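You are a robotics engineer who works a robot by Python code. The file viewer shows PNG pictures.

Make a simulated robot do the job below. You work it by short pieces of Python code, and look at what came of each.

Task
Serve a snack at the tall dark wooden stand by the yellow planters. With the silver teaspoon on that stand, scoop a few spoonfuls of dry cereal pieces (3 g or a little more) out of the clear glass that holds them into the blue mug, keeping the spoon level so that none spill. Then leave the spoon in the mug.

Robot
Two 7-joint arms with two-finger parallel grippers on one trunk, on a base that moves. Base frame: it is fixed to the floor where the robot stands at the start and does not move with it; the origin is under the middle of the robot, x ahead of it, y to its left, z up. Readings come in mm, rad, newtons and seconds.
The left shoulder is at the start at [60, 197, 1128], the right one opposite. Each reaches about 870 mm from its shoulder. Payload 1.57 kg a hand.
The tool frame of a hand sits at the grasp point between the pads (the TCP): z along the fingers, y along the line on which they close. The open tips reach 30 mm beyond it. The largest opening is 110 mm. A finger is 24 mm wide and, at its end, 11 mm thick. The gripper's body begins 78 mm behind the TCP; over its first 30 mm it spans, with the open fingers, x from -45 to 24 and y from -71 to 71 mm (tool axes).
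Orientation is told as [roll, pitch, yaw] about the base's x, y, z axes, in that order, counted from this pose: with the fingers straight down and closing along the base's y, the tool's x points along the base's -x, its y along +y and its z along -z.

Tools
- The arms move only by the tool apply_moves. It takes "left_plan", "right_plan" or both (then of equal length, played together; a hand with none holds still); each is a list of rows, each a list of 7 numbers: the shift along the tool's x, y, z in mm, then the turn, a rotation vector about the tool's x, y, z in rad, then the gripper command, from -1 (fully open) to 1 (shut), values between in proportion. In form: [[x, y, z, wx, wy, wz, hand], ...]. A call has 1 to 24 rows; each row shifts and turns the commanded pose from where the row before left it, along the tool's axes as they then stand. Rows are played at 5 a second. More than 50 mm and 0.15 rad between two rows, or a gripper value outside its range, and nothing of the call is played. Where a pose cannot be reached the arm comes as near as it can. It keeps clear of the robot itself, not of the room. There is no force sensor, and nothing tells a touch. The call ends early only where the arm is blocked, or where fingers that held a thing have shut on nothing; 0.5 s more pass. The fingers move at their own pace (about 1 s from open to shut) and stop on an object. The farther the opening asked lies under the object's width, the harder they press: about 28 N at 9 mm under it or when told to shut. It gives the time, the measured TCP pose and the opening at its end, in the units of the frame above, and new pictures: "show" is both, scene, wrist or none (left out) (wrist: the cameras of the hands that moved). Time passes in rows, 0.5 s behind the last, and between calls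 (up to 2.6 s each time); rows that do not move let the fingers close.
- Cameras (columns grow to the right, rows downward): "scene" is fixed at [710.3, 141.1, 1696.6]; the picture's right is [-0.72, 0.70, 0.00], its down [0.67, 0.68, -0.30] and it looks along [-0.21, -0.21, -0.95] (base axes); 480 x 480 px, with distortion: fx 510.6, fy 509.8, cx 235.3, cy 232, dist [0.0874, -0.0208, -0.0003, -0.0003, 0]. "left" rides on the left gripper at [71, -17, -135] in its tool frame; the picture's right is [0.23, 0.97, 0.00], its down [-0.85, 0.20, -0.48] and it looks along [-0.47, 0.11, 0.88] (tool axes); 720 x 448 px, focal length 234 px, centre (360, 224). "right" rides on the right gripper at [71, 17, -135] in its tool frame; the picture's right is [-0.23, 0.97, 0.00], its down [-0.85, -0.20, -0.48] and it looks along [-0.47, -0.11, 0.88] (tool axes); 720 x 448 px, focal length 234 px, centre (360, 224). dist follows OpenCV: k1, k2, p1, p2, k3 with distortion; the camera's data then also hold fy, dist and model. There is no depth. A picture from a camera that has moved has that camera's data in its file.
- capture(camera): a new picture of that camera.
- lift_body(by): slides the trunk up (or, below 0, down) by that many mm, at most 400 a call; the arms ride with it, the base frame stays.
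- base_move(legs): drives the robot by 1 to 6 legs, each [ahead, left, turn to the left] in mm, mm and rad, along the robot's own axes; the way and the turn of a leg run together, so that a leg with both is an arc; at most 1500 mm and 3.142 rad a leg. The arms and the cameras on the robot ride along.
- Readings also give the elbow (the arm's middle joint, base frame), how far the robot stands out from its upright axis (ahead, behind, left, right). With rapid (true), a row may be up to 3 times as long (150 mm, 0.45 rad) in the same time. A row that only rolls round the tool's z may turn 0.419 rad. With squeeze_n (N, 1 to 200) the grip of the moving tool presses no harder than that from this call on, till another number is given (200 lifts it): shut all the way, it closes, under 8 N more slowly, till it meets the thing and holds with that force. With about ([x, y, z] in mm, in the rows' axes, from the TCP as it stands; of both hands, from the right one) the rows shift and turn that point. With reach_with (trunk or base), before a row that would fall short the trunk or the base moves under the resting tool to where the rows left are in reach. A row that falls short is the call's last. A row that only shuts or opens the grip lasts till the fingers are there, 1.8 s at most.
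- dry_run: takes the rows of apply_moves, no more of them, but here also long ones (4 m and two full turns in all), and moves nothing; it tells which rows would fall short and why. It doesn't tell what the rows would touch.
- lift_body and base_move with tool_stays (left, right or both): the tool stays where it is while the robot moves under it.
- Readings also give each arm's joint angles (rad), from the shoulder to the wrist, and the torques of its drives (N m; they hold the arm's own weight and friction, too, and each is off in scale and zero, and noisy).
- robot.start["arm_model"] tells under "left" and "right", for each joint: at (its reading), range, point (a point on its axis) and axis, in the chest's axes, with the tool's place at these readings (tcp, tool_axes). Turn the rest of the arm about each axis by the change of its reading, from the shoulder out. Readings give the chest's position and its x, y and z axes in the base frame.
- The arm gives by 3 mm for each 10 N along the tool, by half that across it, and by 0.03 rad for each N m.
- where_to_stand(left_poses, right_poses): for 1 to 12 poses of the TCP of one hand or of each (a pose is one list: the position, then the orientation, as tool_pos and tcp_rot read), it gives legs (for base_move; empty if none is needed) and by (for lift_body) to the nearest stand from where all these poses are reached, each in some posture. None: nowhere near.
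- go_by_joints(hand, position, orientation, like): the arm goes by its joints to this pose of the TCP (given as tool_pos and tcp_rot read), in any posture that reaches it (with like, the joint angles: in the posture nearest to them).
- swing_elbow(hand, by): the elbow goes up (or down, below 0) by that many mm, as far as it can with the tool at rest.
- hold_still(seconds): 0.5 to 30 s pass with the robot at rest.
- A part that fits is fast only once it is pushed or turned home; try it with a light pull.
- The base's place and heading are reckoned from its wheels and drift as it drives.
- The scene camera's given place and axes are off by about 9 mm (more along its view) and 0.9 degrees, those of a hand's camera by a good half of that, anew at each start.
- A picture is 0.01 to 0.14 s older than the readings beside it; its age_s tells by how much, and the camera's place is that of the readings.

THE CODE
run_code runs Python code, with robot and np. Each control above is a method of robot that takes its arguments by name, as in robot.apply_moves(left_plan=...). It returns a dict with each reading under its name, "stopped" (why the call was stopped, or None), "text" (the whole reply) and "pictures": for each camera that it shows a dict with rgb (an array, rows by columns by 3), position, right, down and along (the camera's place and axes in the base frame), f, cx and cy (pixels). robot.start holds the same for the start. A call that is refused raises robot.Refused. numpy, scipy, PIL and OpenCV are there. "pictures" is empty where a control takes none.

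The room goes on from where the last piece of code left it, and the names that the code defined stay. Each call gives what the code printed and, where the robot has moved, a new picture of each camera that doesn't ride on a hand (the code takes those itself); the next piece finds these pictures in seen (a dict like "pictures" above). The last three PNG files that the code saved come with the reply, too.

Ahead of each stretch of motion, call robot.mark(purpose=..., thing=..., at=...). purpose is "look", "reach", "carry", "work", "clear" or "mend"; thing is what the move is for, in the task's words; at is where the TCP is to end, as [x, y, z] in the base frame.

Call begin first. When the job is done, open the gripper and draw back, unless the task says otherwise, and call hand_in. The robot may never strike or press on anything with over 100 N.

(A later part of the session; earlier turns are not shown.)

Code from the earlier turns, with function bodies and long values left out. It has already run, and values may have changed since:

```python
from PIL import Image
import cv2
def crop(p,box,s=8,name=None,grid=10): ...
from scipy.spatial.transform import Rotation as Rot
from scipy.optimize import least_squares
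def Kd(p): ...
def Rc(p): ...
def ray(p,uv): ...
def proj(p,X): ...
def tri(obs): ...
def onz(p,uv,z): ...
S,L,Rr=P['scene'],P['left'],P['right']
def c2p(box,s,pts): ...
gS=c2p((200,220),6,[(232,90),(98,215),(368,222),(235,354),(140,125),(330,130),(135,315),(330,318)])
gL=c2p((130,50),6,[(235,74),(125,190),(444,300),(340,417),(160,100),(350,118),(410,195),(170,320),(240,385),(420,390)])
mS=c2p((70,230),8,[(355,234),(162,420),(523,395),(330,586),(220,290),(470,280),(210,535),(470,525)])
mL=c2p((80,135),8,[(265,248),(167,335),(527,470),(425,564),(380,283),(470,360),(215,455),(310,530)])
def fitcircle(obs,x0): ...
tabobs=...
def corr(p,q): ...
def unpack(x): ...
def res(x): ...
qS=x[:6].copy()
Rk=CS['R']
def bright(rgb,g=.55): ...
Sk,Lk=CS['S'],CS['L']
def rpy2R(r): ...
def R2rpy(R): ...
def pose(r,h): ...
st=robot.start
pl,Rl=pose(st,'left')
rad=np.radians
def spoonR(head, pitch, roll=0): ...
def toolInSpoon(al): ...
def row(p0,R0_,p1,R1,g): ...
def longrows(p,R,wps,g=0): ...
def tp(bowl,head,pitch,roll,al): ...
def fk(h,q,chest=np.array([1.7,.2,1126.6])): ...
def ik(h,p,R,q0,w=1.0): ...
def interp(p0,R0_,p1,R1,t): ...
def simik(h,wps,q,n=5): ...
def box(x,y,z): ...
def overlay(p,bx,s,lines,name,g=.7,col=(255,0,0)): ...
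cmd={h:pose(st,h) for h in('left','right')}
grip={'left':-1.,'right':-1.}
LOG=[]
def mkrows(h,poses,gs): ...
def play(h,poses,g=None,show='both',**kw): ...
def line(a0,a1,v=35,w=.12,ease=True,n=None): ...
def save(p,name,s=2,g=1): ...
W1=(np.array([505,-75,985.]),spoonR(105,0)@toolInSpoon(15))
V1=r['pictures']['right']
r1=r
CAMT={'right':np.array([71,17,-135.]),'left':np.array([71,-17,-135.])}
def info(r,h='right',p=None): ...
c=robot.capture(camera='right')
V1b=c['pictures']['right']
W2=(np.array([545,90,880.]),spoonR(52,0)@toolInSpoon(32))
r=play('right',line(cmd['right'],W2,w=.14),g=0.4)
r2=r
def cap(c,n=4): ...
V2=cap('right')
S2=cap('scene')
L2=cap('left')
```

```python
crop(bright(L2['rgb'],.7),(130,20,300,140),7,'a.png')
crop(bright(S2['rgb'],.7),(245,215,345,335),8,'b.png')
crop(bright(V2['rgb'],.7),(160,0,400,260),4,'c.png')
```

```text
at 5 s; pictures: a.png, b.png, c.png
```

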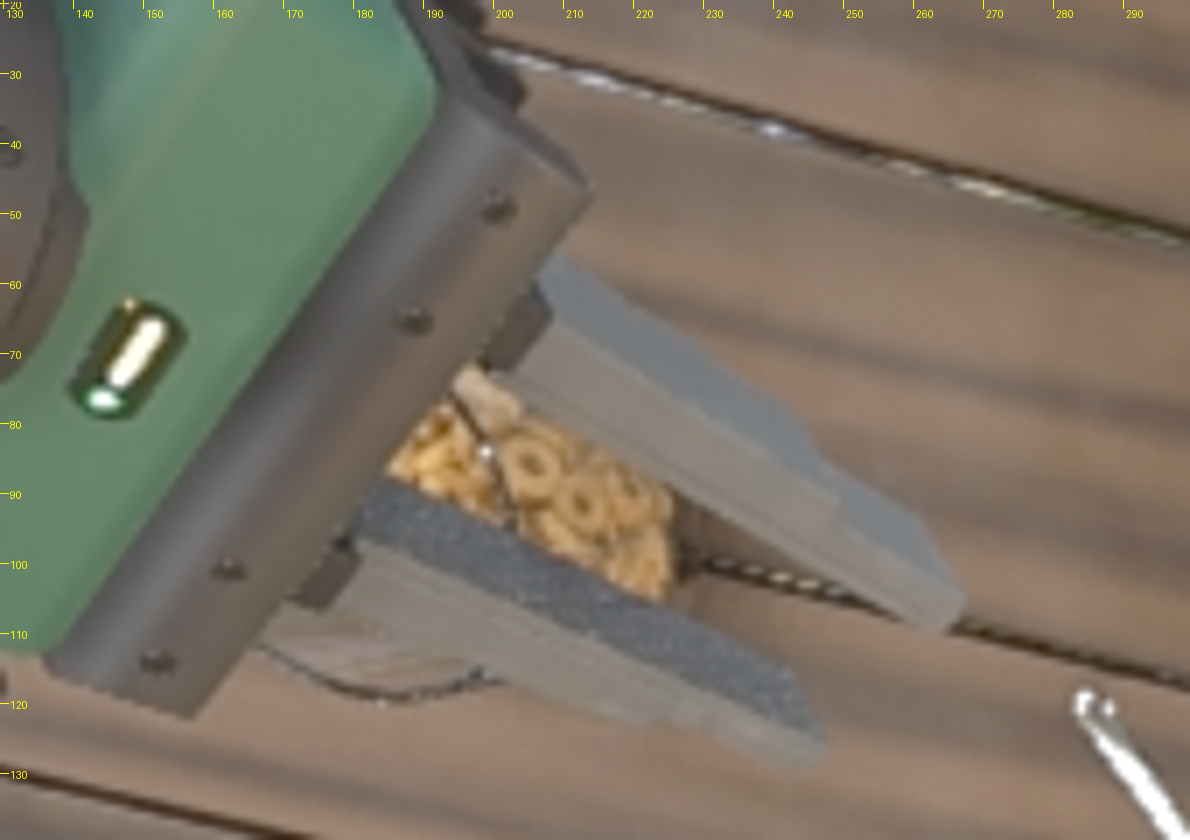

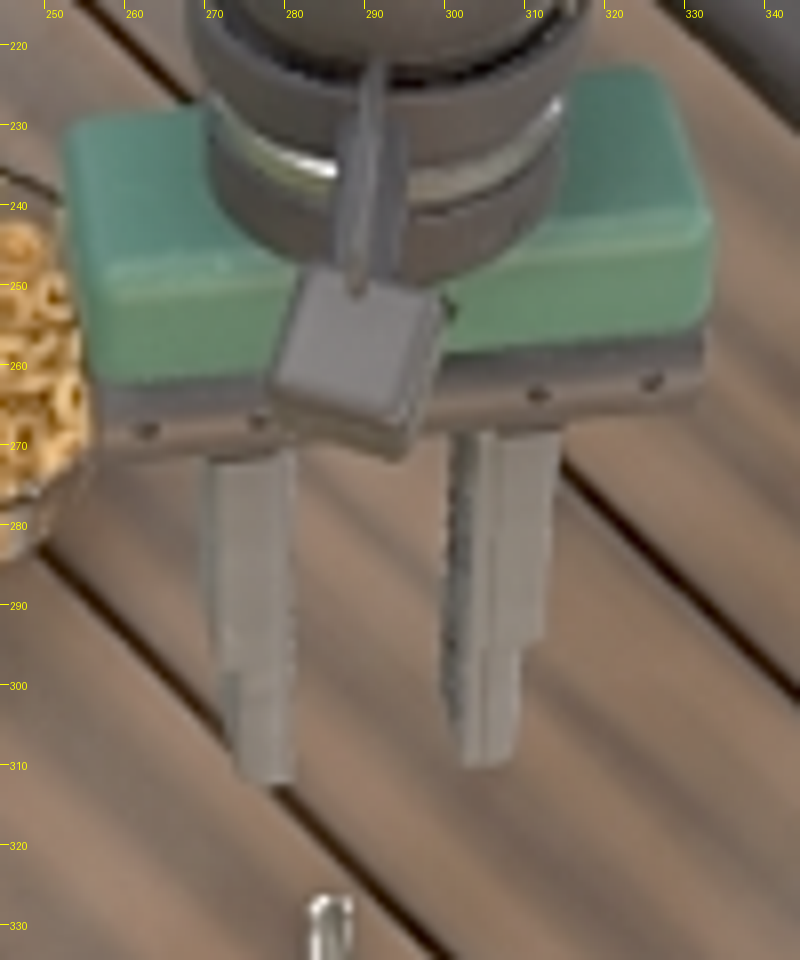

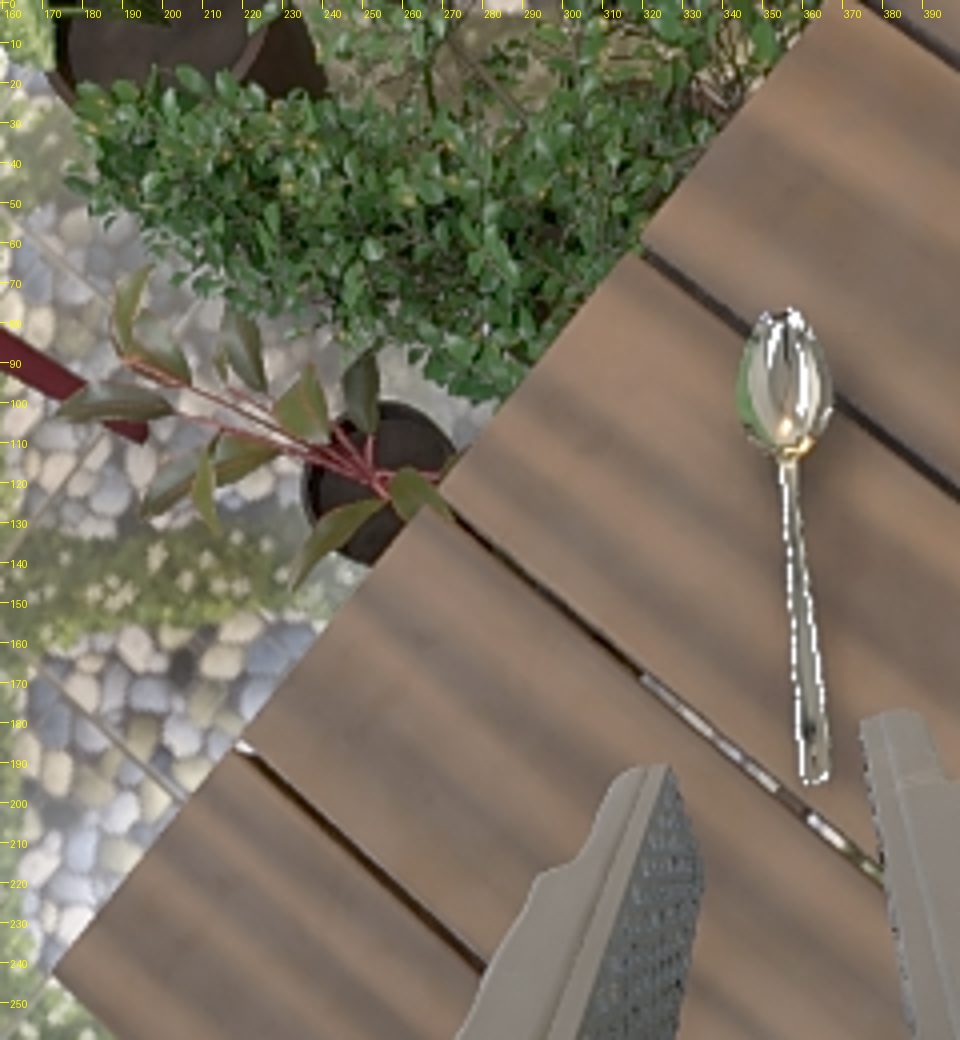

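```python
RCT={'right':Rot.from_rotvec([-0.355,-0.4477,1.758]).as_matrix(),'left':Rot.from_matrix(Rl.T@Rc(L)).as_matrix()}
M=np.diag([1,-1,1.]);RCT['left']=M@RCT['right']@np.diag([-1,1,1.])
print(RCT['right'].T,RCT['left'].T)
def toolpose(r,p,h='right'):
    a,A=pose(r,h);A2=Rot.from_matrix(Rc(p)).as_matrix()@RCT[h].T
    Am=Rot.from_matrix([A,A2]).mean().as_matrix()
    return (a+p['position']-Am@CAMT[h])/2,Am
views={'R':(Rr,toolpose(st,Rr)),'V1':(V1,toolpose(r1,V1)),'V2':(V2,toolpose(r2,V2))}
lt=[toolpose(st,L,'left'),toolpose(r2,L2,'left'),pose(r1,'left')]
LT=(np.mean([a for a,_ in lt],0),Rot.from_matrix([A for _,A in lt]).mean().as_matrix())
def mkcam(p,pos,R):
    p=dict(p);p['position']=pos;p['right'],p['down'],p['along']=R.T;return p
def ex(v): return Rot.from_rotvec(v).as_matrix()
def handcam(p,T,q,h='right'):
    return mkcam(p,T[0]+T[1]@(CAMT[h]+q[:3]),T[1]@ex(q[3:6])@RCT[h])
# floor matches
def rectify(p,z,x0,y0,n,res):
    g=np.mgrid[0:n,0:n].reshape(2,-1).T*res+[x0,y0];X=np.c_[g,np.full(len(g),z)]
    uv=proj(p,X).reshape(n,n,2).astype(np.float32);c=(X-p['position'])@Rc(p)
    uv[((c[:,2]<=0)|(np.hypot(c[:,0],c[:,1])>(1.0 if 'dist' in p else 2.)*c[:,2])).reshape(n,n)]=-10
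    return cv2.remap(p['rgb'],uv[...,0],uv[...,1],cv2.INTER_LINEAR)
c0={'S':Sk,'L':Lk,'R':Rk,'V1':V1,'V2':V2}
rect={k:cv2.GaussianBlur(cv2.cvtColor(rectify(p,0,-700,-1400,800,4),cv2.COLOR_RGB2GRAY).astype(np.float32),(0,0),1) for k,p in c0.items()}
floor=[]
for i in range(40,760,30):
  for j in range(40,760,30):
    best=None
    for ref in c0:
        T=rect[ref][i-16:i+17,j-16:j+17]
        if T.min()<=1 or T.std()<10: continue
        o={ref:tuple(proj(c0[ref],[-700+4*i,-1400+4*j,0])[0])}
        for k in c0:
            if k==ref: continue
            m=cv2.matchTemplate(rect[k][i-26:i+27,j-26:j+27],T,cv2.TM_CCOEFF_NORMED);a,b=np.unravel_index(m.argmax(),m.shape)
            if m.max()>.86 and 0<a<20 and 0<b<20 and (m>m.max()-.1).sum()<20:
                da=.5*(m[a-1,b]-m[a+1,b])/(m[a-1,b]-2*m[a,b]+m[a+1,b]);db=.5*(m[a,b-1]-m[a,b+1])/(m[a,b-1]-2*m[a,b]+m[a,b+1])
                o[k]=tuple(proj(c0[k],[-700+4*(i+a+da-10),-1400+4*(j+b+db-10),0])[0])
        if len(o)>1 and (best is None or len(o)>len(best)): best=o
    if best: floor.append(best)
from collections import Counter
print(len(floor),Counter(tuple(sorted(o)) for o in floor))
```

```text
[[-0.227  0.974  0.   ]
 [-0.855 -0.199 -0.478]
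 [-0.466 -0.109  0.878]] [[ 0.227  0.974 -0.   ]
 [-0.855  0.199 -0.478]
 [-0.466  0.109  0.878]]
39 Counter({('R', 'S'): 18, ('L', 'V2'): 10, ('S', 'V1'): 7, ('L', 'S'): 3, ('R', 'V1'): 1})
at 5 s; pictures: none, as the robot has not moved
```

```python
tabobs[0]['V2']=(172.3,242.3);tabobs[1]['V2']=(218,185.3);tabobs[3]['V2']=(319,62.2)
free={'end':{'S':(285.8,325.6),'L':(284.3,118.3),'R':(507.2,172.3),'V1':(418.3,45.3),'V2':(363.2,195.2)},
'neck':{'S':(286.8,380),'L':(313,161),'R':(538.5,195.5),'V2':(356.5,114)},
'tip':{'S':(287.3,408.5),'L':(323.8,179.3),'R':(551.5,206.3),'V2':(354.3,76)},
'o1':{'S':(233.7,270.7),'L':(197.5,105),'V1':(420.3,127.5)},'o2':{'S':(221.5,261.7),'L':(181,104.5)},
'o3':{'S':(251.5,251.3),'V1':(383.7,142.5)},'o4':{'S':(242,267.5),'L':(199,96.5),'V1':(410.2,135.5)},'o5':{'S':(223.5,251.3),'V1':(409.7,170)},
'mark':{'S':(109.3,262.8),'L':(109.5,171.7)}}
gV1=c2p((365,0),6,[(285,662),(471,860),(74,880),(265,1076),(140,720),(415,712),(425,1005),(115,1005)])
mV1=[(x/2-.5,y/2-.5) for x,y in [(1112,439),(1164,485),(1060,459),(1150,455),(1155,518),(1040,488)]]
circ={'glass':[('S',gS),('L',gL),('V1',gV1)],'mug':[('S',mS),('L',mL),('V1',mV1)]}
scr={'ownR':[(154,333),(226.5,321),(428.5,287.5),(524,271.75)],'ownL':[(206.5,253),(289.5,268.75),(468.5,301.5),(535,314)],
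('L','V2'):[(200.7,49.3),(188.8,65.5),(162.3,101),(152,114.3)],('S','V2'):[(326.1,262.3),(311.8,263.8),(277,267.3),(263,268.2)]}
tips=[('ownR',-16.5,(326.3,190.8)),('ownR',16.5,(374.5,179.5)),('ownR',-55,(275,202)),('ownR',55,(429.5,167.5)),('ownL',-55,(290,166.5)),('ownL',55,(437.5,201)),(('L','V2'),16.5,(247.7,125.5)),(('S','V2'),16.5,(281,312)),(('S','V2'),-16.5,(302.3,310.3))]
gaps=[('V1',2,c2p((365,0),6,[(305,20),(280,290),(257,620)])),('V2',2,c2p((290,60),6,[(5,497),(260,720),(460,890)]))]
def fproj(p,X):
    c=(np.atleast_2d(X)-p['position'])@Rc(p);n=c[:,:2]/c[:,2:]
    if 'dist' in p:
        k=p['dist'];r2_=(n**2).sum(1,keepdims=True);x,y=n[:,:1],n[:,1:]
        n=n*(1+k[0]*r2_+k[1]*r2_**2)+np.c_[2*k[2]*x*y+k[3]*(r2_+2*x*x),k[2]*(r2_+2*y*y)+2*k[3]*x*y]
    return n*[p['f'],p.get('fy',p['f'])]+[p['cx'],p['cy']]
def BA():
    par={'S':qS,'L':np.zeros(6),'H':np.zeros(6),'z':np.array([740.]),'scr':np.array([24,27,48,-88.]),'ft':np.array([12,28.]),'nL':np.zeros(6)}
    for k in views: par['n'+k]=np.zeros(6)
    ci={**c0,**{k:v[0] for k,v in views.items()}}
    for i,o in enumerate(tabobs): k=list(o)[0];par['t%d'%i]=onz(ci[k],o[k],740)[:2]
    for i,o in enumerate(floor): k=list(o)[0];par['f%d'%i]=onz(ci[k],o[k],0)[:2]
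    for n,o in free.items(): par[n]=tri([(ci[k],v) for k,v in o.items()])[0]
    par['glass']=np.array([547,-22,834,39.]);par['mug']=np.array([731,-139,838,38.])
    idx={};j=0
    for k,v in par.items(): idx[k]=slice(j,j+len(v));j+=len(v)
    def build(x):
        q={k:x[s] for k,s in idx.items()}
        T={k:(v[1][0]+q['n'+k][:3],ex(q['n'+k][3:])@v[1][1]) for k,v in views.items()}
        cs={k:handcam(views[k][0],T[k],q['H']) for k in views}
        cs['S']=corr(S,q['S']);cs['L']=handcam(L,(LT[0]+q['nL'][:3],ex(q['nL'][3:])@LT[1]),q['L'],'left')
        I=(np.zeros(3),np.eye(3));cs['ownR']=handcam(Rr,I,q['H']);cs['ownL']=handcam(L,I,q['L'],'left')
        return q,T,cs
    def res(x,det=False):
        q,T,cs=build(x);r={}
        r['prior']=[q['S']/np.repeat([6,.01],3),q['L']/np.repeat([3.5,.006],3),q['H']/np.repeat([3.5,.006],3),q['nL']/np.repeat([.6,.0015],3),[(q['scr'][0]-24)/1.,(q['ft'][1]-29)/1.5]]+[q['n'+k]/np.repeat([.9,.002],3) for k in views]
        r['tab']=[(fproj(cs[k],np.r_[q['t%d'%i],q['z']])[0]-v)/.6 for i,o in enumerate(tabobs) for k,v in o.items()]
        r['floor']=[(fproj(cs[k],np.r_[q['f%d'%i],0])[0]-v)/.4 for i,o in enumerate(floor) for k,v in o.items()]
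        r['free']=[(fproj(cs[k],q[n])[0]-v)/.6 for n,o in free.items() for k,v in o.items()]
        r['circ']=[[(np.linalg.norm(onz(cs[k],uv,q[n][2])[:2]-q[n][:2])-q[n][3])/.7 for uv in pts] for n,ob in circ.items() for k,pts in ob]
        sl=((q['t1']-q['t6'])[0]+(q['t3']-q['t7'])[0])/1400
        r['gap']=[[((onz(cs[k],uv,q['z'][0])[:2]-q['t%d'%i])@[1,-sl])/.8 for uv in pts] for k,i,pts in gaps]
        def ph(k,X): return fproj(cs[k],X) if isinstance(k,str) else fproj(cs[k[0]],T[k[1]][0]+np.atleast_2d(X)@T[k[1]][1].T)
        sx,a,b,sz=q['scr'];X=np.array([[sx,y,sz] for y in(-b,-a,a,b)])
        r['scr']=[((ph(k,X)-v)/.5).ravel() for k,v in scr.items()]
        r['tips']=[(ph(k,np.array([q['ft'][0],y,q['ft'][1]]))[0]-v)/1.2 for k,y,v in tips]
        r={k:np.concatenate(v) for k,v in r.items()}
        return r if det else np.concatenate(list(r.values()))
    s=least_squares(res,np.concatenate(list(par.values())),x_scale='jac',loss='soft_l1',f_scale=2,max_nfev=25)
    sd=np.sqrt(np.diag(np.linalg.inv(s.jac.T@s.jac)));q,T,cs=build(s.x)
    for k in q:
        if not(k[0] in 'ft' and k[1:].isdigit()): print(k,q[k],sd[idx[k]])
    print({k:(round(float(np.sqrt((v**2).mean())),2),round(float(np.abs(v).max()),1)) for k,v in res(s.x,True).items()})
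    return q,T,cs
Q,TT,CS=BA()
```

```text
S [ -5.794 -11.733  -9.162   0.008  -0.006   0.008] [1.533 1.116 2.457 0.001 0.002 0.002]
L [-5.048  1.364 -2.425  0.011  0.001 -0.001] [0.653 0.208 1.595 0.002 0.002 0.002]
H [-6.55   1.39   5.7   -0.001 -0.005 -0.004] [0.646 0.18  1.587 0.001 0.002 0.002]
z [746.036] [1.738]
scr [ 23.706  25.032  45.688 -89.696] [0.631 0.163 0.28  1.579]
ft [12.528 26.106] [0.739 1.646]
nL [-0.121  0.41   0.031 -0.001  0.     0.   ] [0.542 0.588 0.515 0.001 0.001 0.001]
nR [-0.05   0.628  0.12  -0.    -0.002 -0.003] [0.777 0.826 0.71  0.002 0.002 0.002]
nV1 [ 0.41  -0.727  0.067  0.003  0.002  0.004] [0.654 0.749 0.637 0.002 0.002 0.002]
nV2 [ 0.038 -0.641 -0.095 -0.002 -0.    -0.002] [0.718 0.656 0.648 0.002 0.002 0.002]
end [564.491 118.792 750.026] [0.828 0.839 2.286]
neck [631.355 185.069 759.27 ] [0.981 0.985 2.324]
tip [663.616 215.686 761.637] [1.063 1.091 2.259]
o1 [565.992   1.035 825.833] [0.924 1.024 2.438]
o2 [575.428 -38.443 805.65 ] [1.003 1.557 3.216]
o3 [523.618 -15.147 806.492] [0.929 0.946 4.344]
o4 [556.287  -5.527 808.74 ] [0.85  0.899 2.372]
o5 [560.026 -48.453 810.046] [0.944 1.043 4.222]
mark [ 718.479 -166.309  828.082] [1.253 1.82  2.808]
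glass [552.91  -19.754 837.977  38.7  ] [0.682 0.761 1.83  0.187]
mug [ 734.037 -133.989  843.169   37.155] [0.999 1.038 1.907 0.204]
{'prior': (0.95, 2.0), 'tab': (0.73, 2.1), 'floor': (2.26, 19.7), 'free': (1.73, 12.0), 'circ': (0.66, 1.7), 'gap': (0.98, 1.7), 'scr': (0.41, 1.2), 'tips': (0.55, 1.2)}
at 5 s; pictures: none, as the robot has not moved
```

```python
free.pop('o1')
floor=[o for i,o in enumerate(floor) if max(np.abs(fproj(CS[k],np.r_[Q['f%d'%i],0])[0]-v).max() for k,v in o.items())<1.2];print(len(floor))
Q,TT,CS=BA()
def planeimg(p,o,ex_,ey,nx,ny,res,name=None,g=.7,grid=10):
    gx,gy=np.meshgrid(np.arange(nx)*res,np.arange(ny)*res);X=o+gx.reshape(-1,1)*np.array(ex_)+gy.reshape(-1,1)*np.array(ey)
    uv=fproj(p,X).reshape(ny,nx,2).astype(np.float32);im=cv2.remap(bright(p['rgb'],g),uv[...,0],uv[...,1],cv2.INTER_CUBIC)
    if grid:
        k=int(round(grid/res));im[::k,::4]=(255,255,0);im[::4,::k]=(255,255,0)
    if name: Image.fromarray(im).save(name)
    return im
I_=(np.zeros(3),np.eye(3))
a=planeimg(handcam(V2,I_,Q['H']),np.array([-30,-16.5,-20.]),[1,0,0],[0,0,1],480,560,.125)
b=planeimg(handcam(Rr,I_,Q['H']),np.array([-30,-55,-20.]),[1,0,0],[0,0,1],480,560,.125)
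Lt=mkcam(L2,TT['V2'][1].T@(CS['L']['position']-TT['V2'][0]),TT['V2'][1].T@Rc(CS['L']))
c=planeimg(Lt,np.array([-30,16.5,-20.]),[1,0,0],[0,0,1],480,560,.125)
Image.fromarray(np.hstack([a,b,c])).save('a.png')
```

```text
38
S [ -5.794 -12.186  -9.327   0.009  -0.006   0.008] [1.495 1.097 2.404 0.001 0.002 0.002]
L [-4.907  1.305 -1.792  0.011  0.    -0.001] [0.643 0.207 1.536 0.002 0.002 0.002]
H [-6.343  1.385  6.369 -0.001 -0.006 -0.004] [0.635 0.176 1.53  0.001 0.002 0.002]
z [745.608] [1.698]
scr [ 23.8    25.059  45.738 -89.031] [0.622 0.161 0.277 1.523]
ft [12.58 26.6 ] [0.724 1.549]
nL [-0.042  0.351  0.135 -0.001  0.     0.   ] [0.538 0.579 0.516 0.001 0.001 0.001]
nR [ 0.433 -0.018  0.286  0.     0.    -0.001] [0.797 0.77  0.71  0.001 0.002 0.001]
nV1 [-0.151  0.254 -0.359 -0.    -0.     0.001] [0.634 0.697 0.644 0.002 0.001 0.001]
nV2 [-0.059 -0.892 -0.055 -0.    -0.    -0.001] [0.713 0.659 0.643 0.002 0.002 0.002]
end [564.755 118.703 748.892] [0.81  0.831 2.24 ]
neck [631.426 185.133 758.805] [0.966 0.981 2.289]
tip [663.674 215.773 761.15 ] [1.046 1.085 2.222]
o2 [575.674 -38.601 804.758] [0.993 1.546 3.189]
o3 [523.807 -15.104 806.309] [0.918 0.928 4.346]
o4 [556.452  -5.545 808.072] [0.837 0.883 2.34 ]
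o5 [560.121 -48.474 809.012] [0.942 1.041 4.238]
mark [ 718.897 -166.45   827.215] [1.239 1.803 2.775]
glass [553.063 -19.749 837.37   38.69 ] [0.668 0.738 1.78  0.186]
mug [ 734.463 -134.266  842.178   37.181] [0.981 1.005 1.854 0.203]
{'prior': (0.81, 2.0), 'tab': (0.73, 2.3), 'floor': (0.16, 0.8), 'free': (0.49, 1.4), 'circ': (0.63, 1.4), 'gap': (0.78, 1.5), 'scr': (0.38, 1.0), 'tips': (0.51, 1.1)}
at 5 s; pictures: a.png
```

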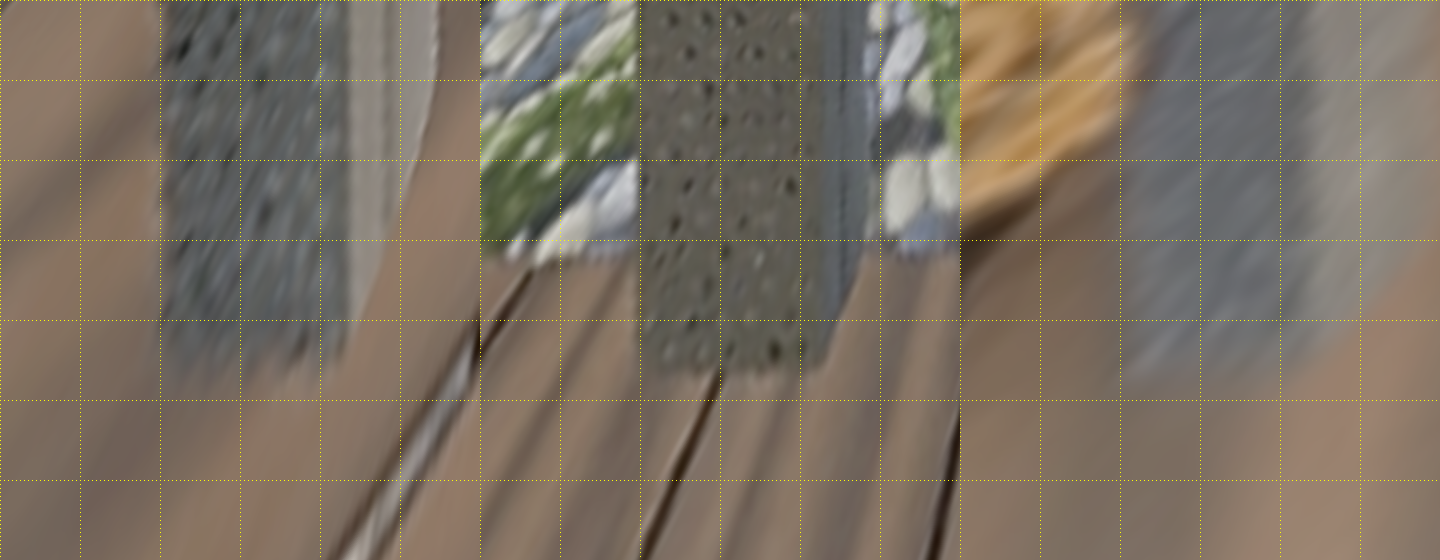

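```python
for uv in [(300,628),(1085,490),(175,762),(1225,600)]:
    o,v=ray(CS['ownR'],np.array(uv)/2-.5);print((o+v*(23-o[0])/v[0]).round(1))
sd=Q['tip']-Q['end'];HEAD=np.degrees(np.arctan2(sd[1],sd[0]));u=np.array([np.cos(rad(HEAD)),np.sin(rad(HEAD)),0]);print(HEAD)
CORN=np.array([-10.5,0,26.6]);AL=35
Rg=spoonR(HEAD,0)@toolInSpoon(AL)
def gp(h): 
    c=Q['end']+16*u;c[2]=Q['z'][0]+h;return c-Rg@CORN,Rg
robot.mark(purpose='reach',thing='silver teaspoon',at=[float(v) for v in gp(1)[0]])
r=play('right',line(cmd['right'],gp(20),v=25),g=0.5)
r3=r;V3=cap('right');S3=cap('scene');L3=cap('left')
crop(bright(V3['rgb'],.8),(280,10,460,240),5,'a.png');crop(bright(L3['rgb'],.7),(130,30,350,190),6,'b.png');save(V3,'c.png')
```

```text
[ 23.  -55.4 -80.2]
[ 23.   55.1 -80.5]
[ 23.  -54.9 -99. ]
[ 23.   55.5 -98.4]
44.45927717325943
t 6.9 pos [568.3 125.7 796.1] err [-3.1  0.5  2.7] [-0.002 -0.001  0.003] open 28.0 q [-0.19  1.11  0.43  1.6   0.86 -0.14  1.75] None
at 7 s; pictures: scene, a.png, b.png, c.png
```

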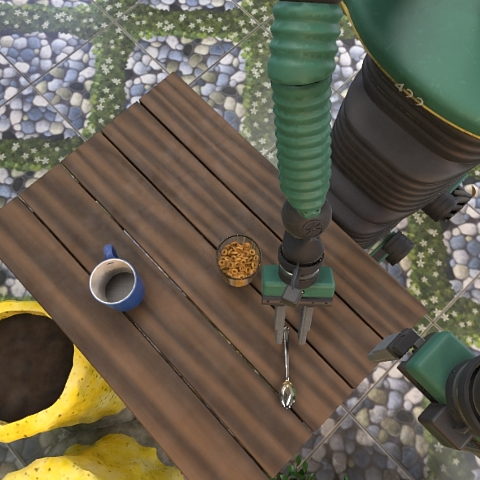

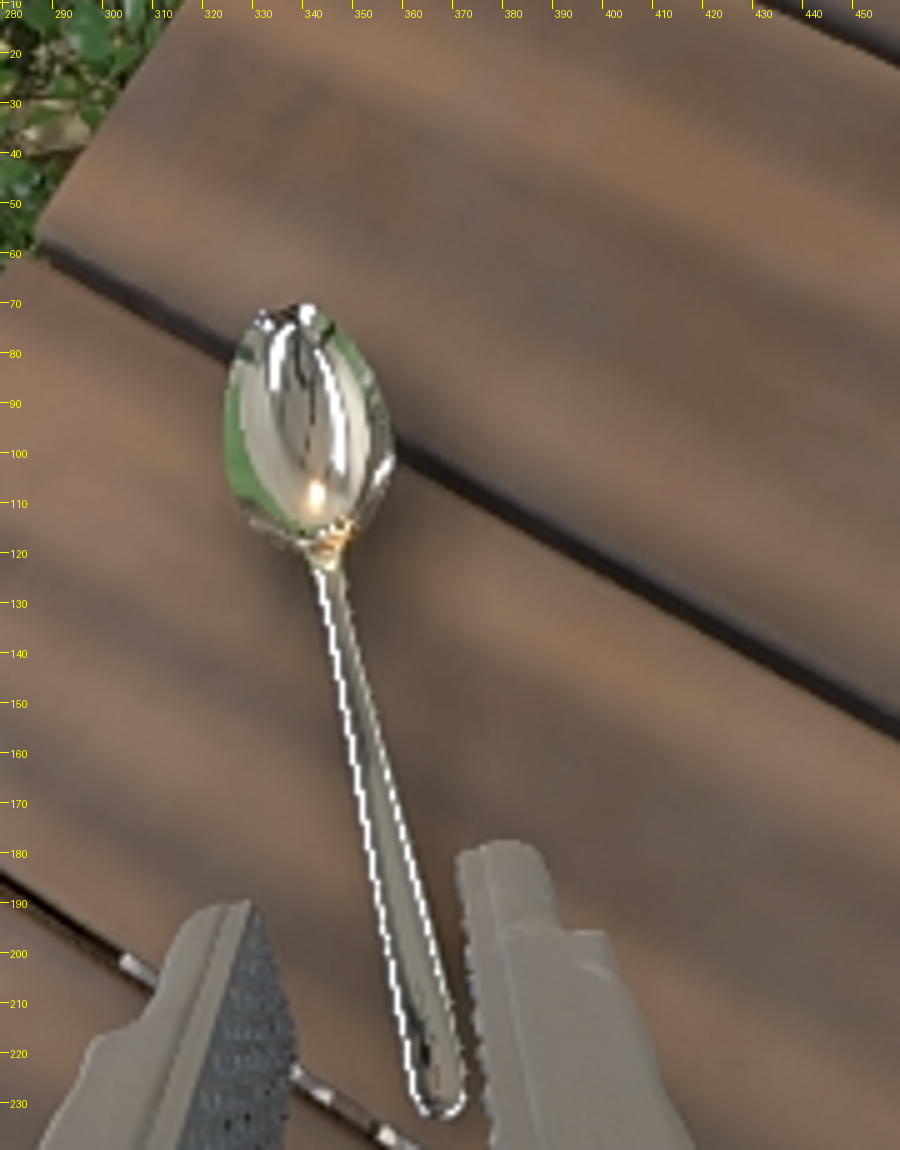

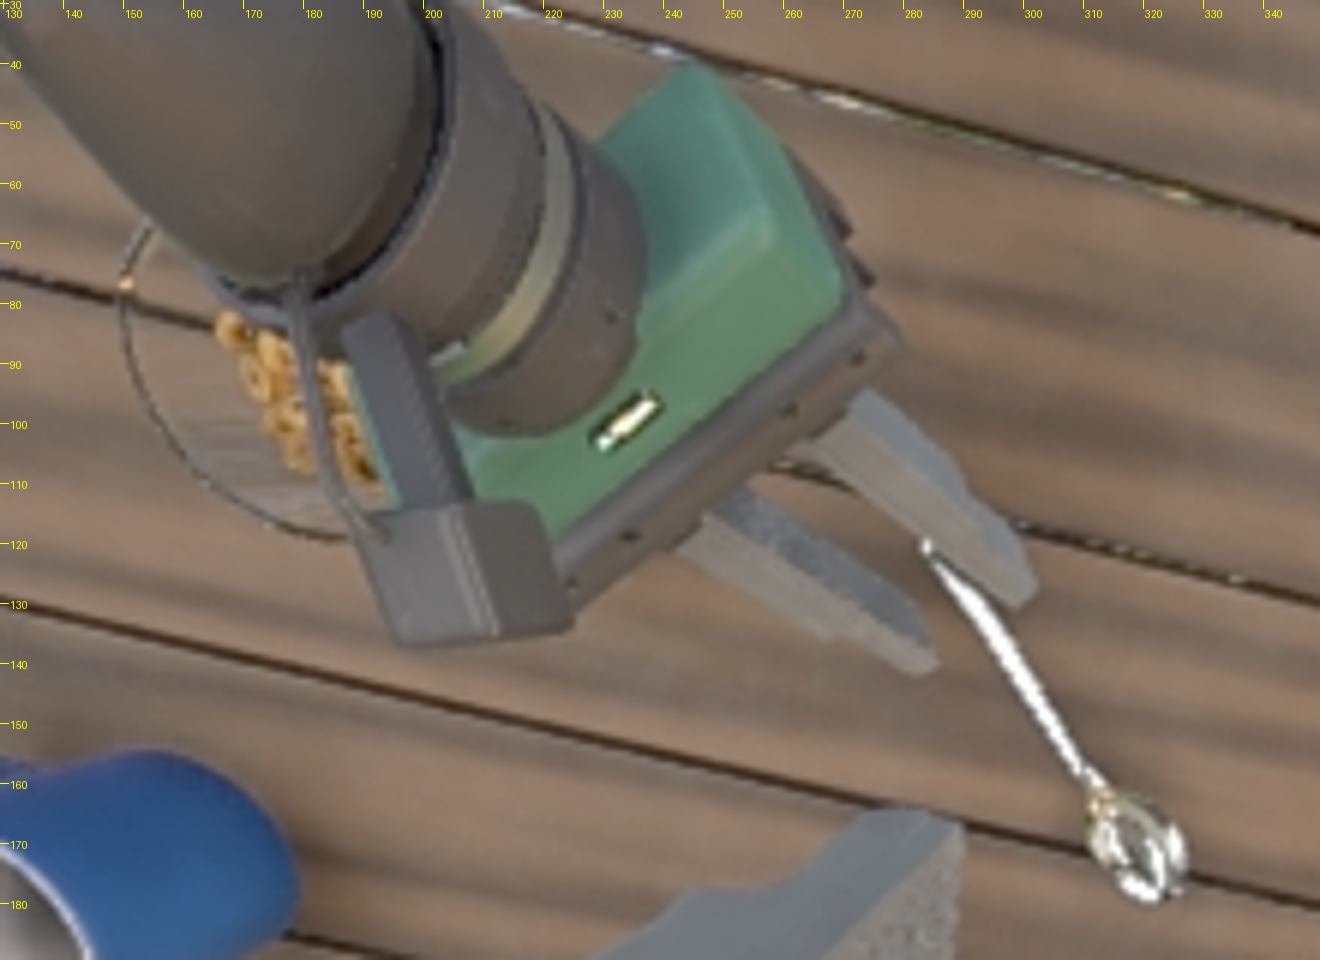

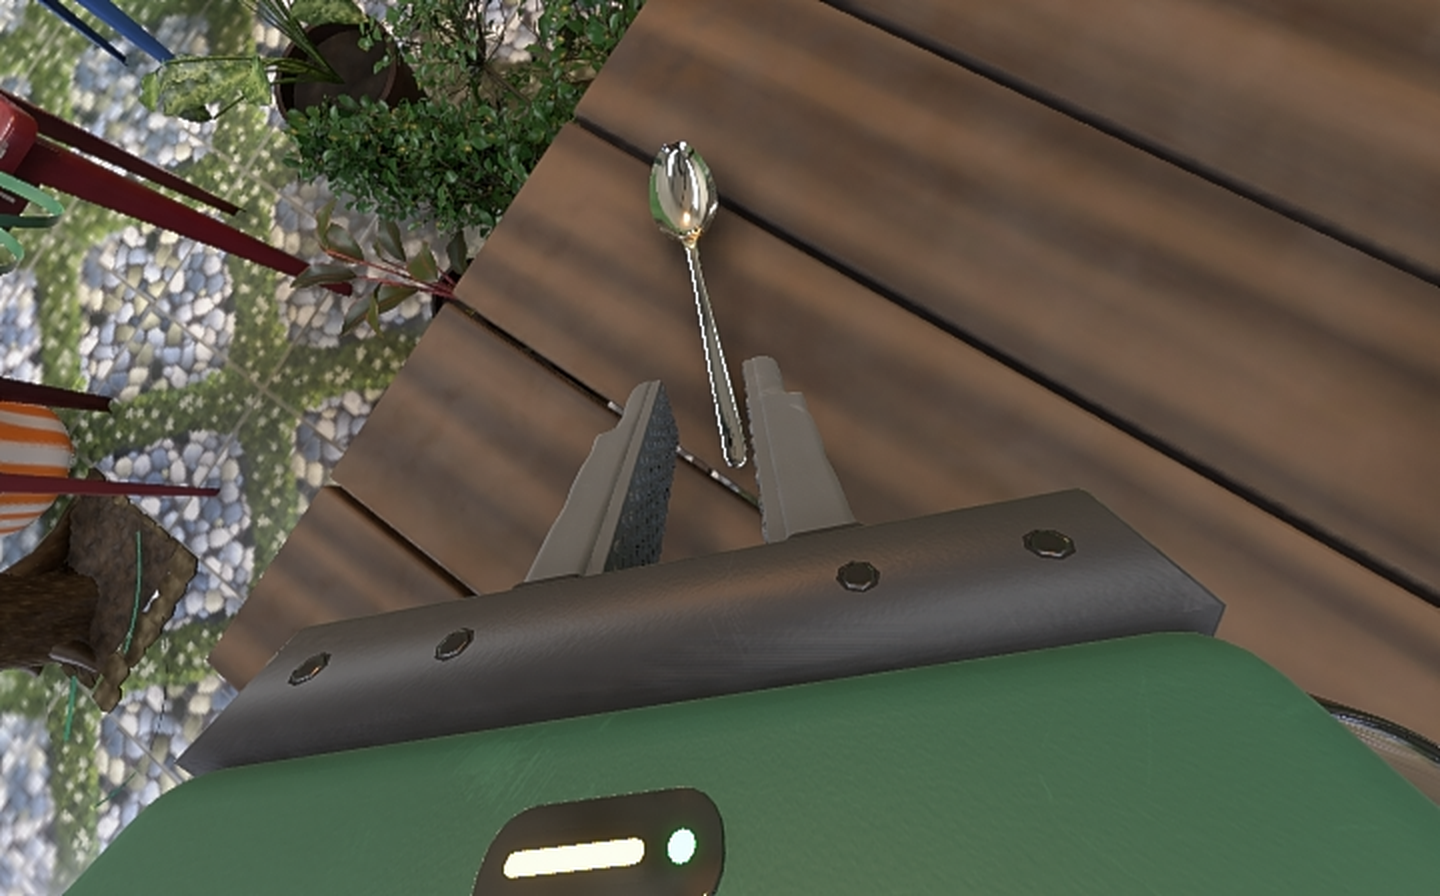

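```python
views['V3']=(V3,toolpose(r3,V3))
free['end']['V3']=(367.7,233);free['neck']['V3']=(345,121.5);free['tip']['V3']=(337,70)
tabobs[3]['V3']=(287,58.3);tabobs[1]['V3']=(165,241.5)
gaps.append(('V3',2,c2p((280,10),5,[(5,880),(140,972),(390,1137)])))
gaps.append(('V3',3,c2p((280,10),5,[(200,342),(440,467),(880,720)])))
scr[('L','V3')]=[(272.3,89.2),(261.2,97.8),(234.5,118.8),(224.7,126.6)]
tips+= [(('L','V3'),14,(286.2,140)),('ownR',-14,(329.7,189.7)),('ownR',14,(371,180))]
Q,TT,CS=BA()
T=TT['V3'];print('true-cmd',T[0]-cmd['right'][0],Rot.from_matrix(T[1]@Rg.T).as_rotvec())
for k,l in zip(['V1','V2','V3'],LOG): print(TT[k][0]-l[1][0])
c=T[0]+T[1]@np.array([-10.5,0,Q['ft'][1]]);Rs=spoonR(HEAD,0)
for n in('end','neck','tip'): print(n,Rs.T@(Q[n]-c))
print('corner above table',c[2]-Q['z'][0],r3['right_joint torques'])
```

```text
S [ -5.429 -12.034  -9.12    0.009  -0.006   0.008] [1.423 1.091 2.244 0.001 0.002 0.002]
L [-4.753  1.282 -1.553  0.011  0.    -0.002] [0.612 0.198 1.439 0.002 0.002 0.002]
H [-6.195  1.452  6.634 -0.001 -0.007 -0.003] [0.602 0.166 1.428 0.001 0.001 0.001]
z [744.791] [1.58]
scr [ 23.907  25.09   45.776 -88.761] [0.585 0.147 0.248 1.421]
ft [12.822 26.587] [0.667 1.484]
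nL [-0.002  0.368  0.069 -0.001  0.     0.   ] [0.533 0.555 0.508 0.002 0.001 0.001]
nR [ 0.316 -0.119  0.128  0.     0.    -0.001] [0.78  0.76  0.696 0.001 0.002 0.001]
nV1 [-0.025  0.137 -0.307 -0.    -0.001  0.001] [0.612 0.668 0.632 0.002 0.001 0.001]
nV2 [-0.098 -1.248 -0.401 -0.    -0.001 -0.001] [0.555 0.563 0.583 0.001 0.002 0.001]
nV3 [-0.072  0.418  0.666  0.     0.001 -0.001] [0.608 0.572 0.677 0.002 0.002 0.002]
end [564.849 119.162 747.755] [0.673 0.738 2.232]
neck [631.213 185.274 757.386] [0.848 0.898 2.064]
tip [664.01  215.845 759.42 ] [0.943 1.011 1.978]
o2 [575.826 -38.792 804.3  ] [0.95  1.522 3.153]
o3 [523.924 -15.194 806.025] [0.878 0.895 4.331]
o4 [556.58   -5.641 807.748] [0.789 0.847 2.299]
o5 [560.248 -48.596 808.638] [0.902 1.009 4.226]
mark [ 719.176 -166.757  826.741] [1.186 1.764 2.732]
glass [553.192 -19.856 837.027  38.713] [0.608 0.693 1.723 0.182]
mug [ 734.749 -134.531  841.735   37.219] [0.909 0.939 1.792 0.2  ]
{'prior': (0.79, 2.0), 'tab': (0.77, 2.1), 'floor': (0.16, 0.8), 'free': (0.58, 1.6), 'circ': (0.63, 1.3), 'gap': (0.71, 1.2), 'scr': (0.42, 1.2), 'tips': (0.53, 1.0)}
true-cmd [-3.806  1.47   2.747] [-0.003  0.     0.003]
[-3.045 -0.4    1.968]
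[-1.641 -0.527  0.601]
[-3.806  1.47   2.747]
end [-13.847  -3.406 -20.594]
neck [ 79.825  -2.701 -10.964]
tip [124.645  -3.852  -8.93 ]
corner above table 23.55903481608084 [0.43, -16.52, 3.27, -3.96, -0.19, -0.19, -0.02]
at 7 s; pictures: none, as the robot has not moved
```

```python
G=(cmd['right'][0]+Rs@np.array([1.5,-3.3,-22.5]),Rg)
r=play('right',line(cmd['right'],G,n=5),g=0.6)
r4=r;V4=cap('right');L4=cap('left');print(r['right_joint torques'])
crop(bright(V4['rgb'],.8),(270,0,450,250),4,'a.png');crop(bright(L4['rgb'],.7),(130,30,350,190),6,'b.png')
```

```text
t 8.1 pos [572.5 125.1 775.8] err [-2.3  1.2  4.9] [ 0.    -0.001  0.004] open 22.3 q [-0.17  1.18  0.45  1.56  0.83 -0.16  1.74] None
[0.61, -14.08, 1.97, -2.99, -0.07, -0.18, -0.1]
at 8 s; pictures: scene, a.png, b.png
```

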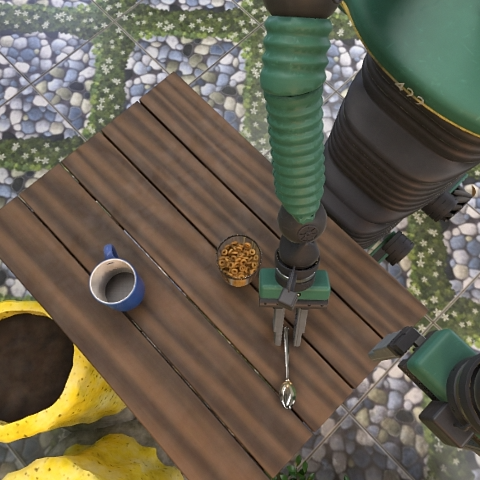

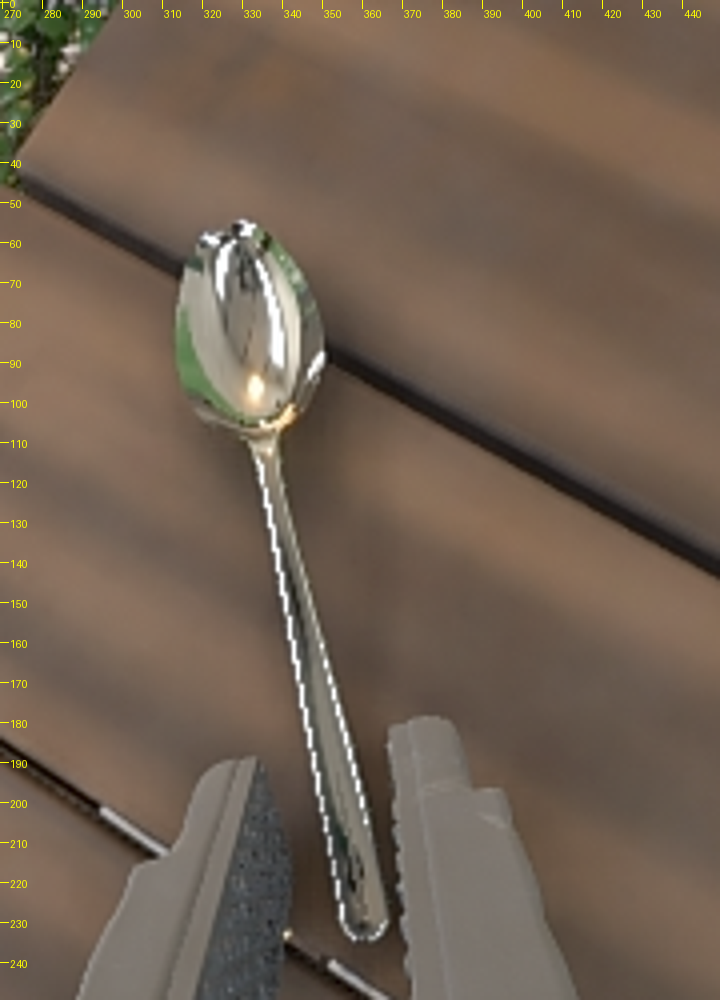

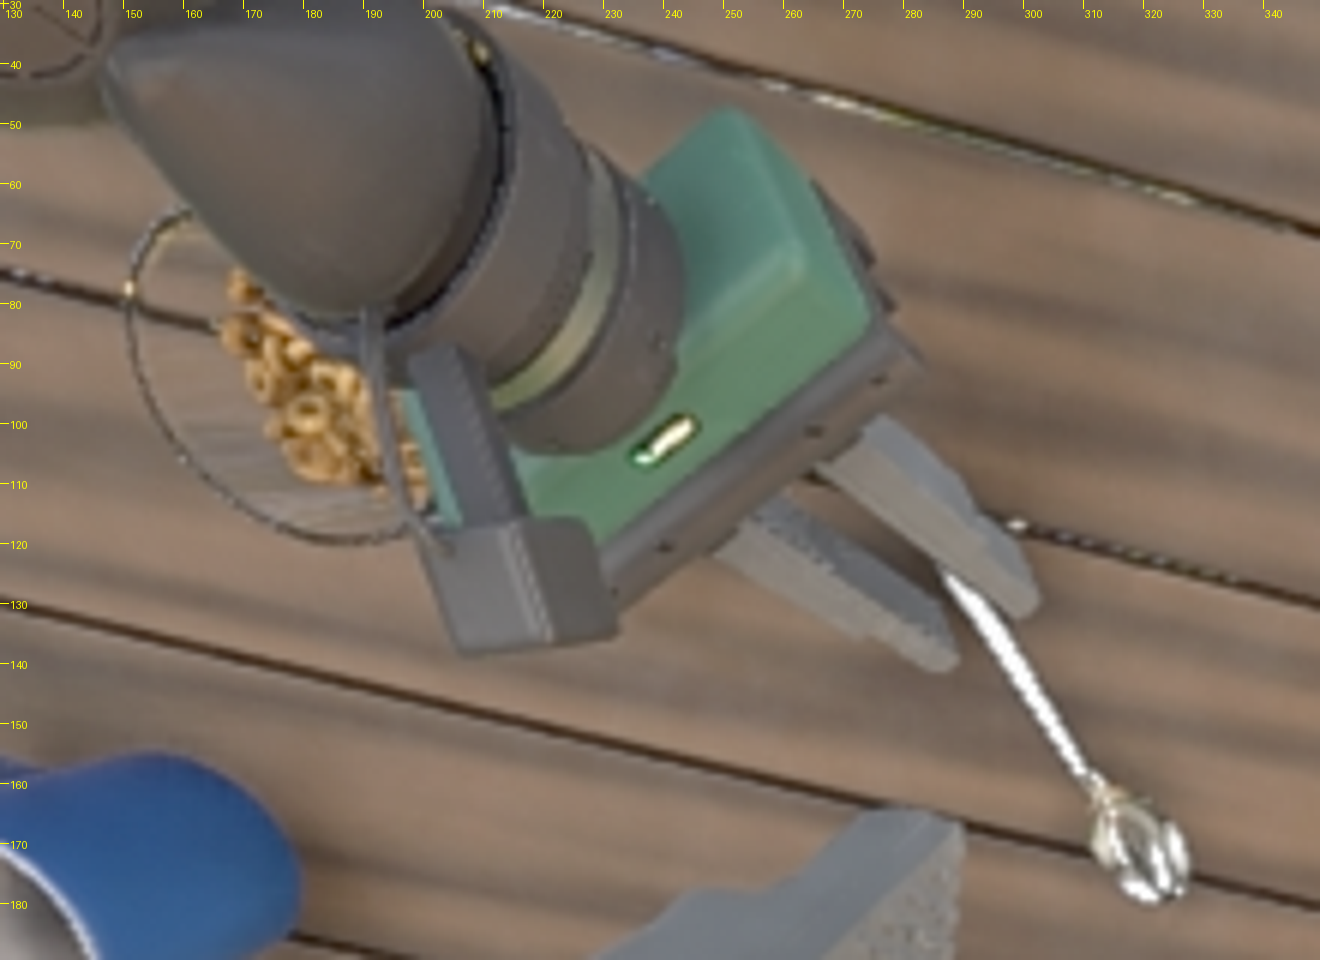

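```python
G2=(G[0]+[0,0,.8],Rg)
r=play('right',[G2,G2,G2],g=[0.7,1,1])
r5=r;V5=cap('right');print(r['right_joint torques'])
crop(bright(V5['rgb'],.8),(270,0,450,250),4,'a.png')
```

```text
t 9.3 pos [572.8 125.2 775.8] err [-2.   1.3  4.1] [ 0.005  0.    -0.003] open 7.9 q [-0.16  1.18  0.47  1.56  0.82 -0.17  1.74] None
[0.49, -13.3, 1.36, -2.73, -0.02, -0.37, -0.06]
at 9 s; pictures: scene, a.png
```

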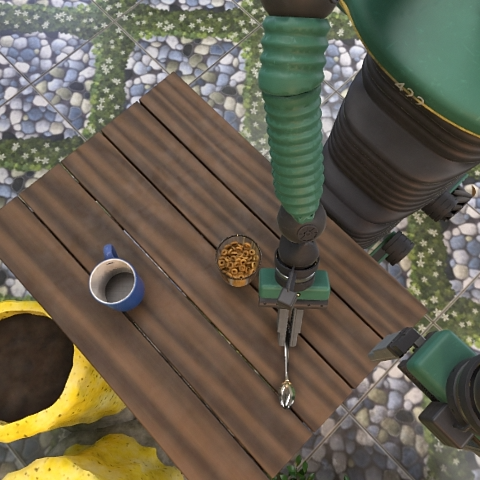

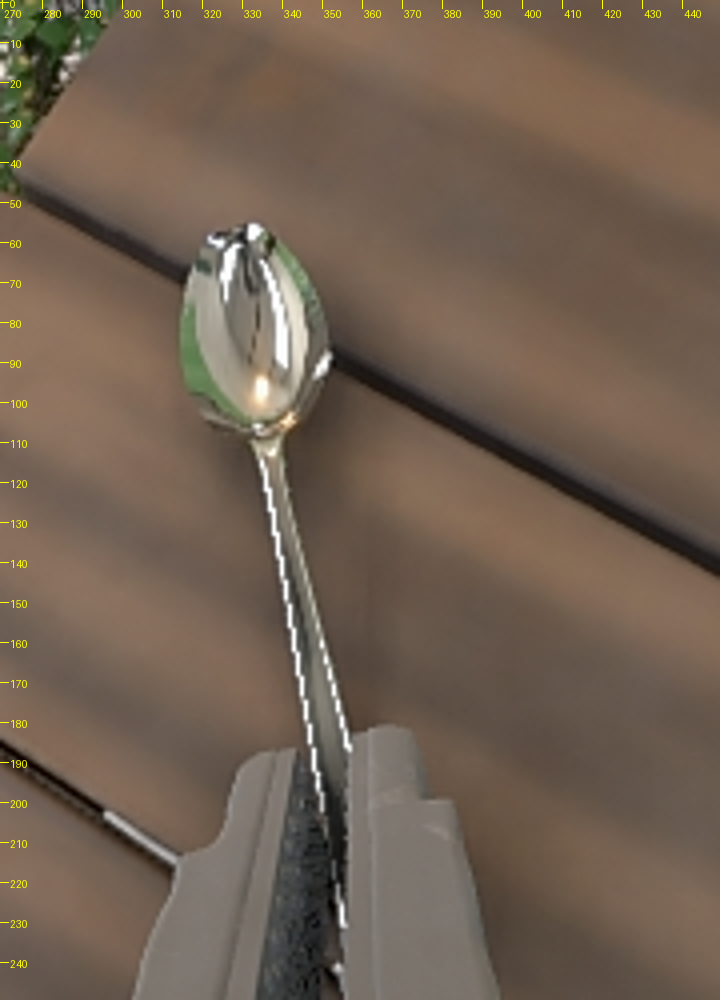

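```python
views['V4']=(V4,toolpose(r4,V4))
free['end']['V4']=(361,234.3);free['neck']['V4']=(335.3,109.5);free['tip']['V4']=(326.5,54.5);tabobs[3]['V4']=(272.5,43.5)
scr[('L','V4')]=[(276.1,92.5),(265.2,101.3),(240.3,120.5),(231.5,128)]
gaps.append(('V4',2,c2p((270,0),4,[(5,745),(140,838),(350,975)])));gaps.append(('V4',3,c2p((270,0),4,[(150,255),(370,377),(700,560)])))
Q,TT,CS=BA()
T=TT['V4'];TIP=T[1].T@(Q['tip']-T[0]);print(TIP,T[0]-G[0]);TIP[1]=0.5
OFF=np.array([-2.8,.7,2.2]);cmd['right']=(cmd['right'][0]+OFF,cmd['right'][1])
def circle(c,z,r): t=np.linspace(0,2*np.pi,61);return np.c_[c[0]+r*np.cos(t),c[1]+r*np.sin(t),np.full(61,z)]
GL=Q['glass'].copy();MG=Q['mug'].copy();ZT=Q['z'][0]
ls=[circle(GL,GL[2],GL[3]),circle(GL,ZT,34),circle(GL,803,35),circle(MG,MG[2],MG[3]),circle(MG,ZT,37),circle(MG,ZT+8,33)]
overlay(CS['L'],(90,50,240,215),7,ls,'a.png');overlay(CS['S'],(80,225,270,320),7,ls,'b.png');overlay(CS['V1'],(365,100,600,280),5,ls,'c.png')
```

```text
S [ -5.854 -11.908  -9.086   0.009  -0.006   0.008] [1.384 1.089 2.179 0.001 0.001 0.002]
L [-4.573  1.295 -1.549  0.011 -0.    -0.002] [0.602 0.193 1.399 0.002 0.002 0.002]
H [-6.009  1.408  6.623 -0.001 -0.007 -0.003] [0.592 0.16  1.385 0.001 0.001 0.001]
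z [744.857] [1.52]
scr [ 24.138  25.054  45.709 -88.836] [0.572 0.138 0.232 1.379]
ft [12.961 26.533] [0.656 1.466]
nL [-0.052  0.369  0.125 -0.001  0.     0.001] [0.532 0.538 0.507 0.001 0.001 0.001]
nR [ 0.292 -0.017  0.099  0.     0.    -0.001] [0.776 0.752 0.692 0.001 0.002 0.001]
nV1 [-0.052  0.302 -0.304 -0.    -0.001  0.   ] [0.604 0.658 0.627 0.002 0.001 0.001]
nV2 [-0.286 -1.14  -0.318  0.    -0.001 -0.001] [0.491 0.499 0.538 0.001 0.001 0.001]
nV3 [-0.227  0.562  0.603  0.001  0.001 -0.   ] [0.528 0.507 0.608 0.002 0.002 0.002]
nV4 [ 0.527 -0.473 -0.115 -0.001  0.001 -0.   ] [0.536 0.512 0.613 0.002 0.002 0.002]
end [564.935 119.722 747.448] [0.613 0.683 2.271]
neck [631.027 185.416 758.301] [0.79  0.863 1.935]
tip [663.944 216.246 758.895] [0.892 0.971 1.839]
o2 [575.714 -38.543 804.625] [0.933 1.508 3.134]
o3 [523.9   -14.939 806.444] [0.861 0.877 4.322]
o4 [556.507  -5.397 808.129] [0.772 0.828 2.279]
o5 [560.19  -48.314 809.055] [0.886 0.991 4.215]
mark [ 719.018 -166.474  827.02 ] [1.166 1.746 2.714]
glass [553.104 -19.602 837.363  38.686] [0.586 0.67  1.698 0.18 ]
mug [ 734.586 -134.24   842.03    37.207] [0.881 0.906 1.764 0.199]
{'prior': (0.76, 2.0), 'tab': (0.75, 2.1), 'floor': (0.17, 0.8), 'free': (0.65, 1.9), 'circ': (0.64, 1.4), 'gap': (0.75, 1.5), 'scr': (0.5, 1.8), 'tips': (0.53, 1.0)}
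[96.483  0.269 88.043] [-3.285  1.564  4.855]
at 9 s; pictures: a.png, b.png, c.png
```

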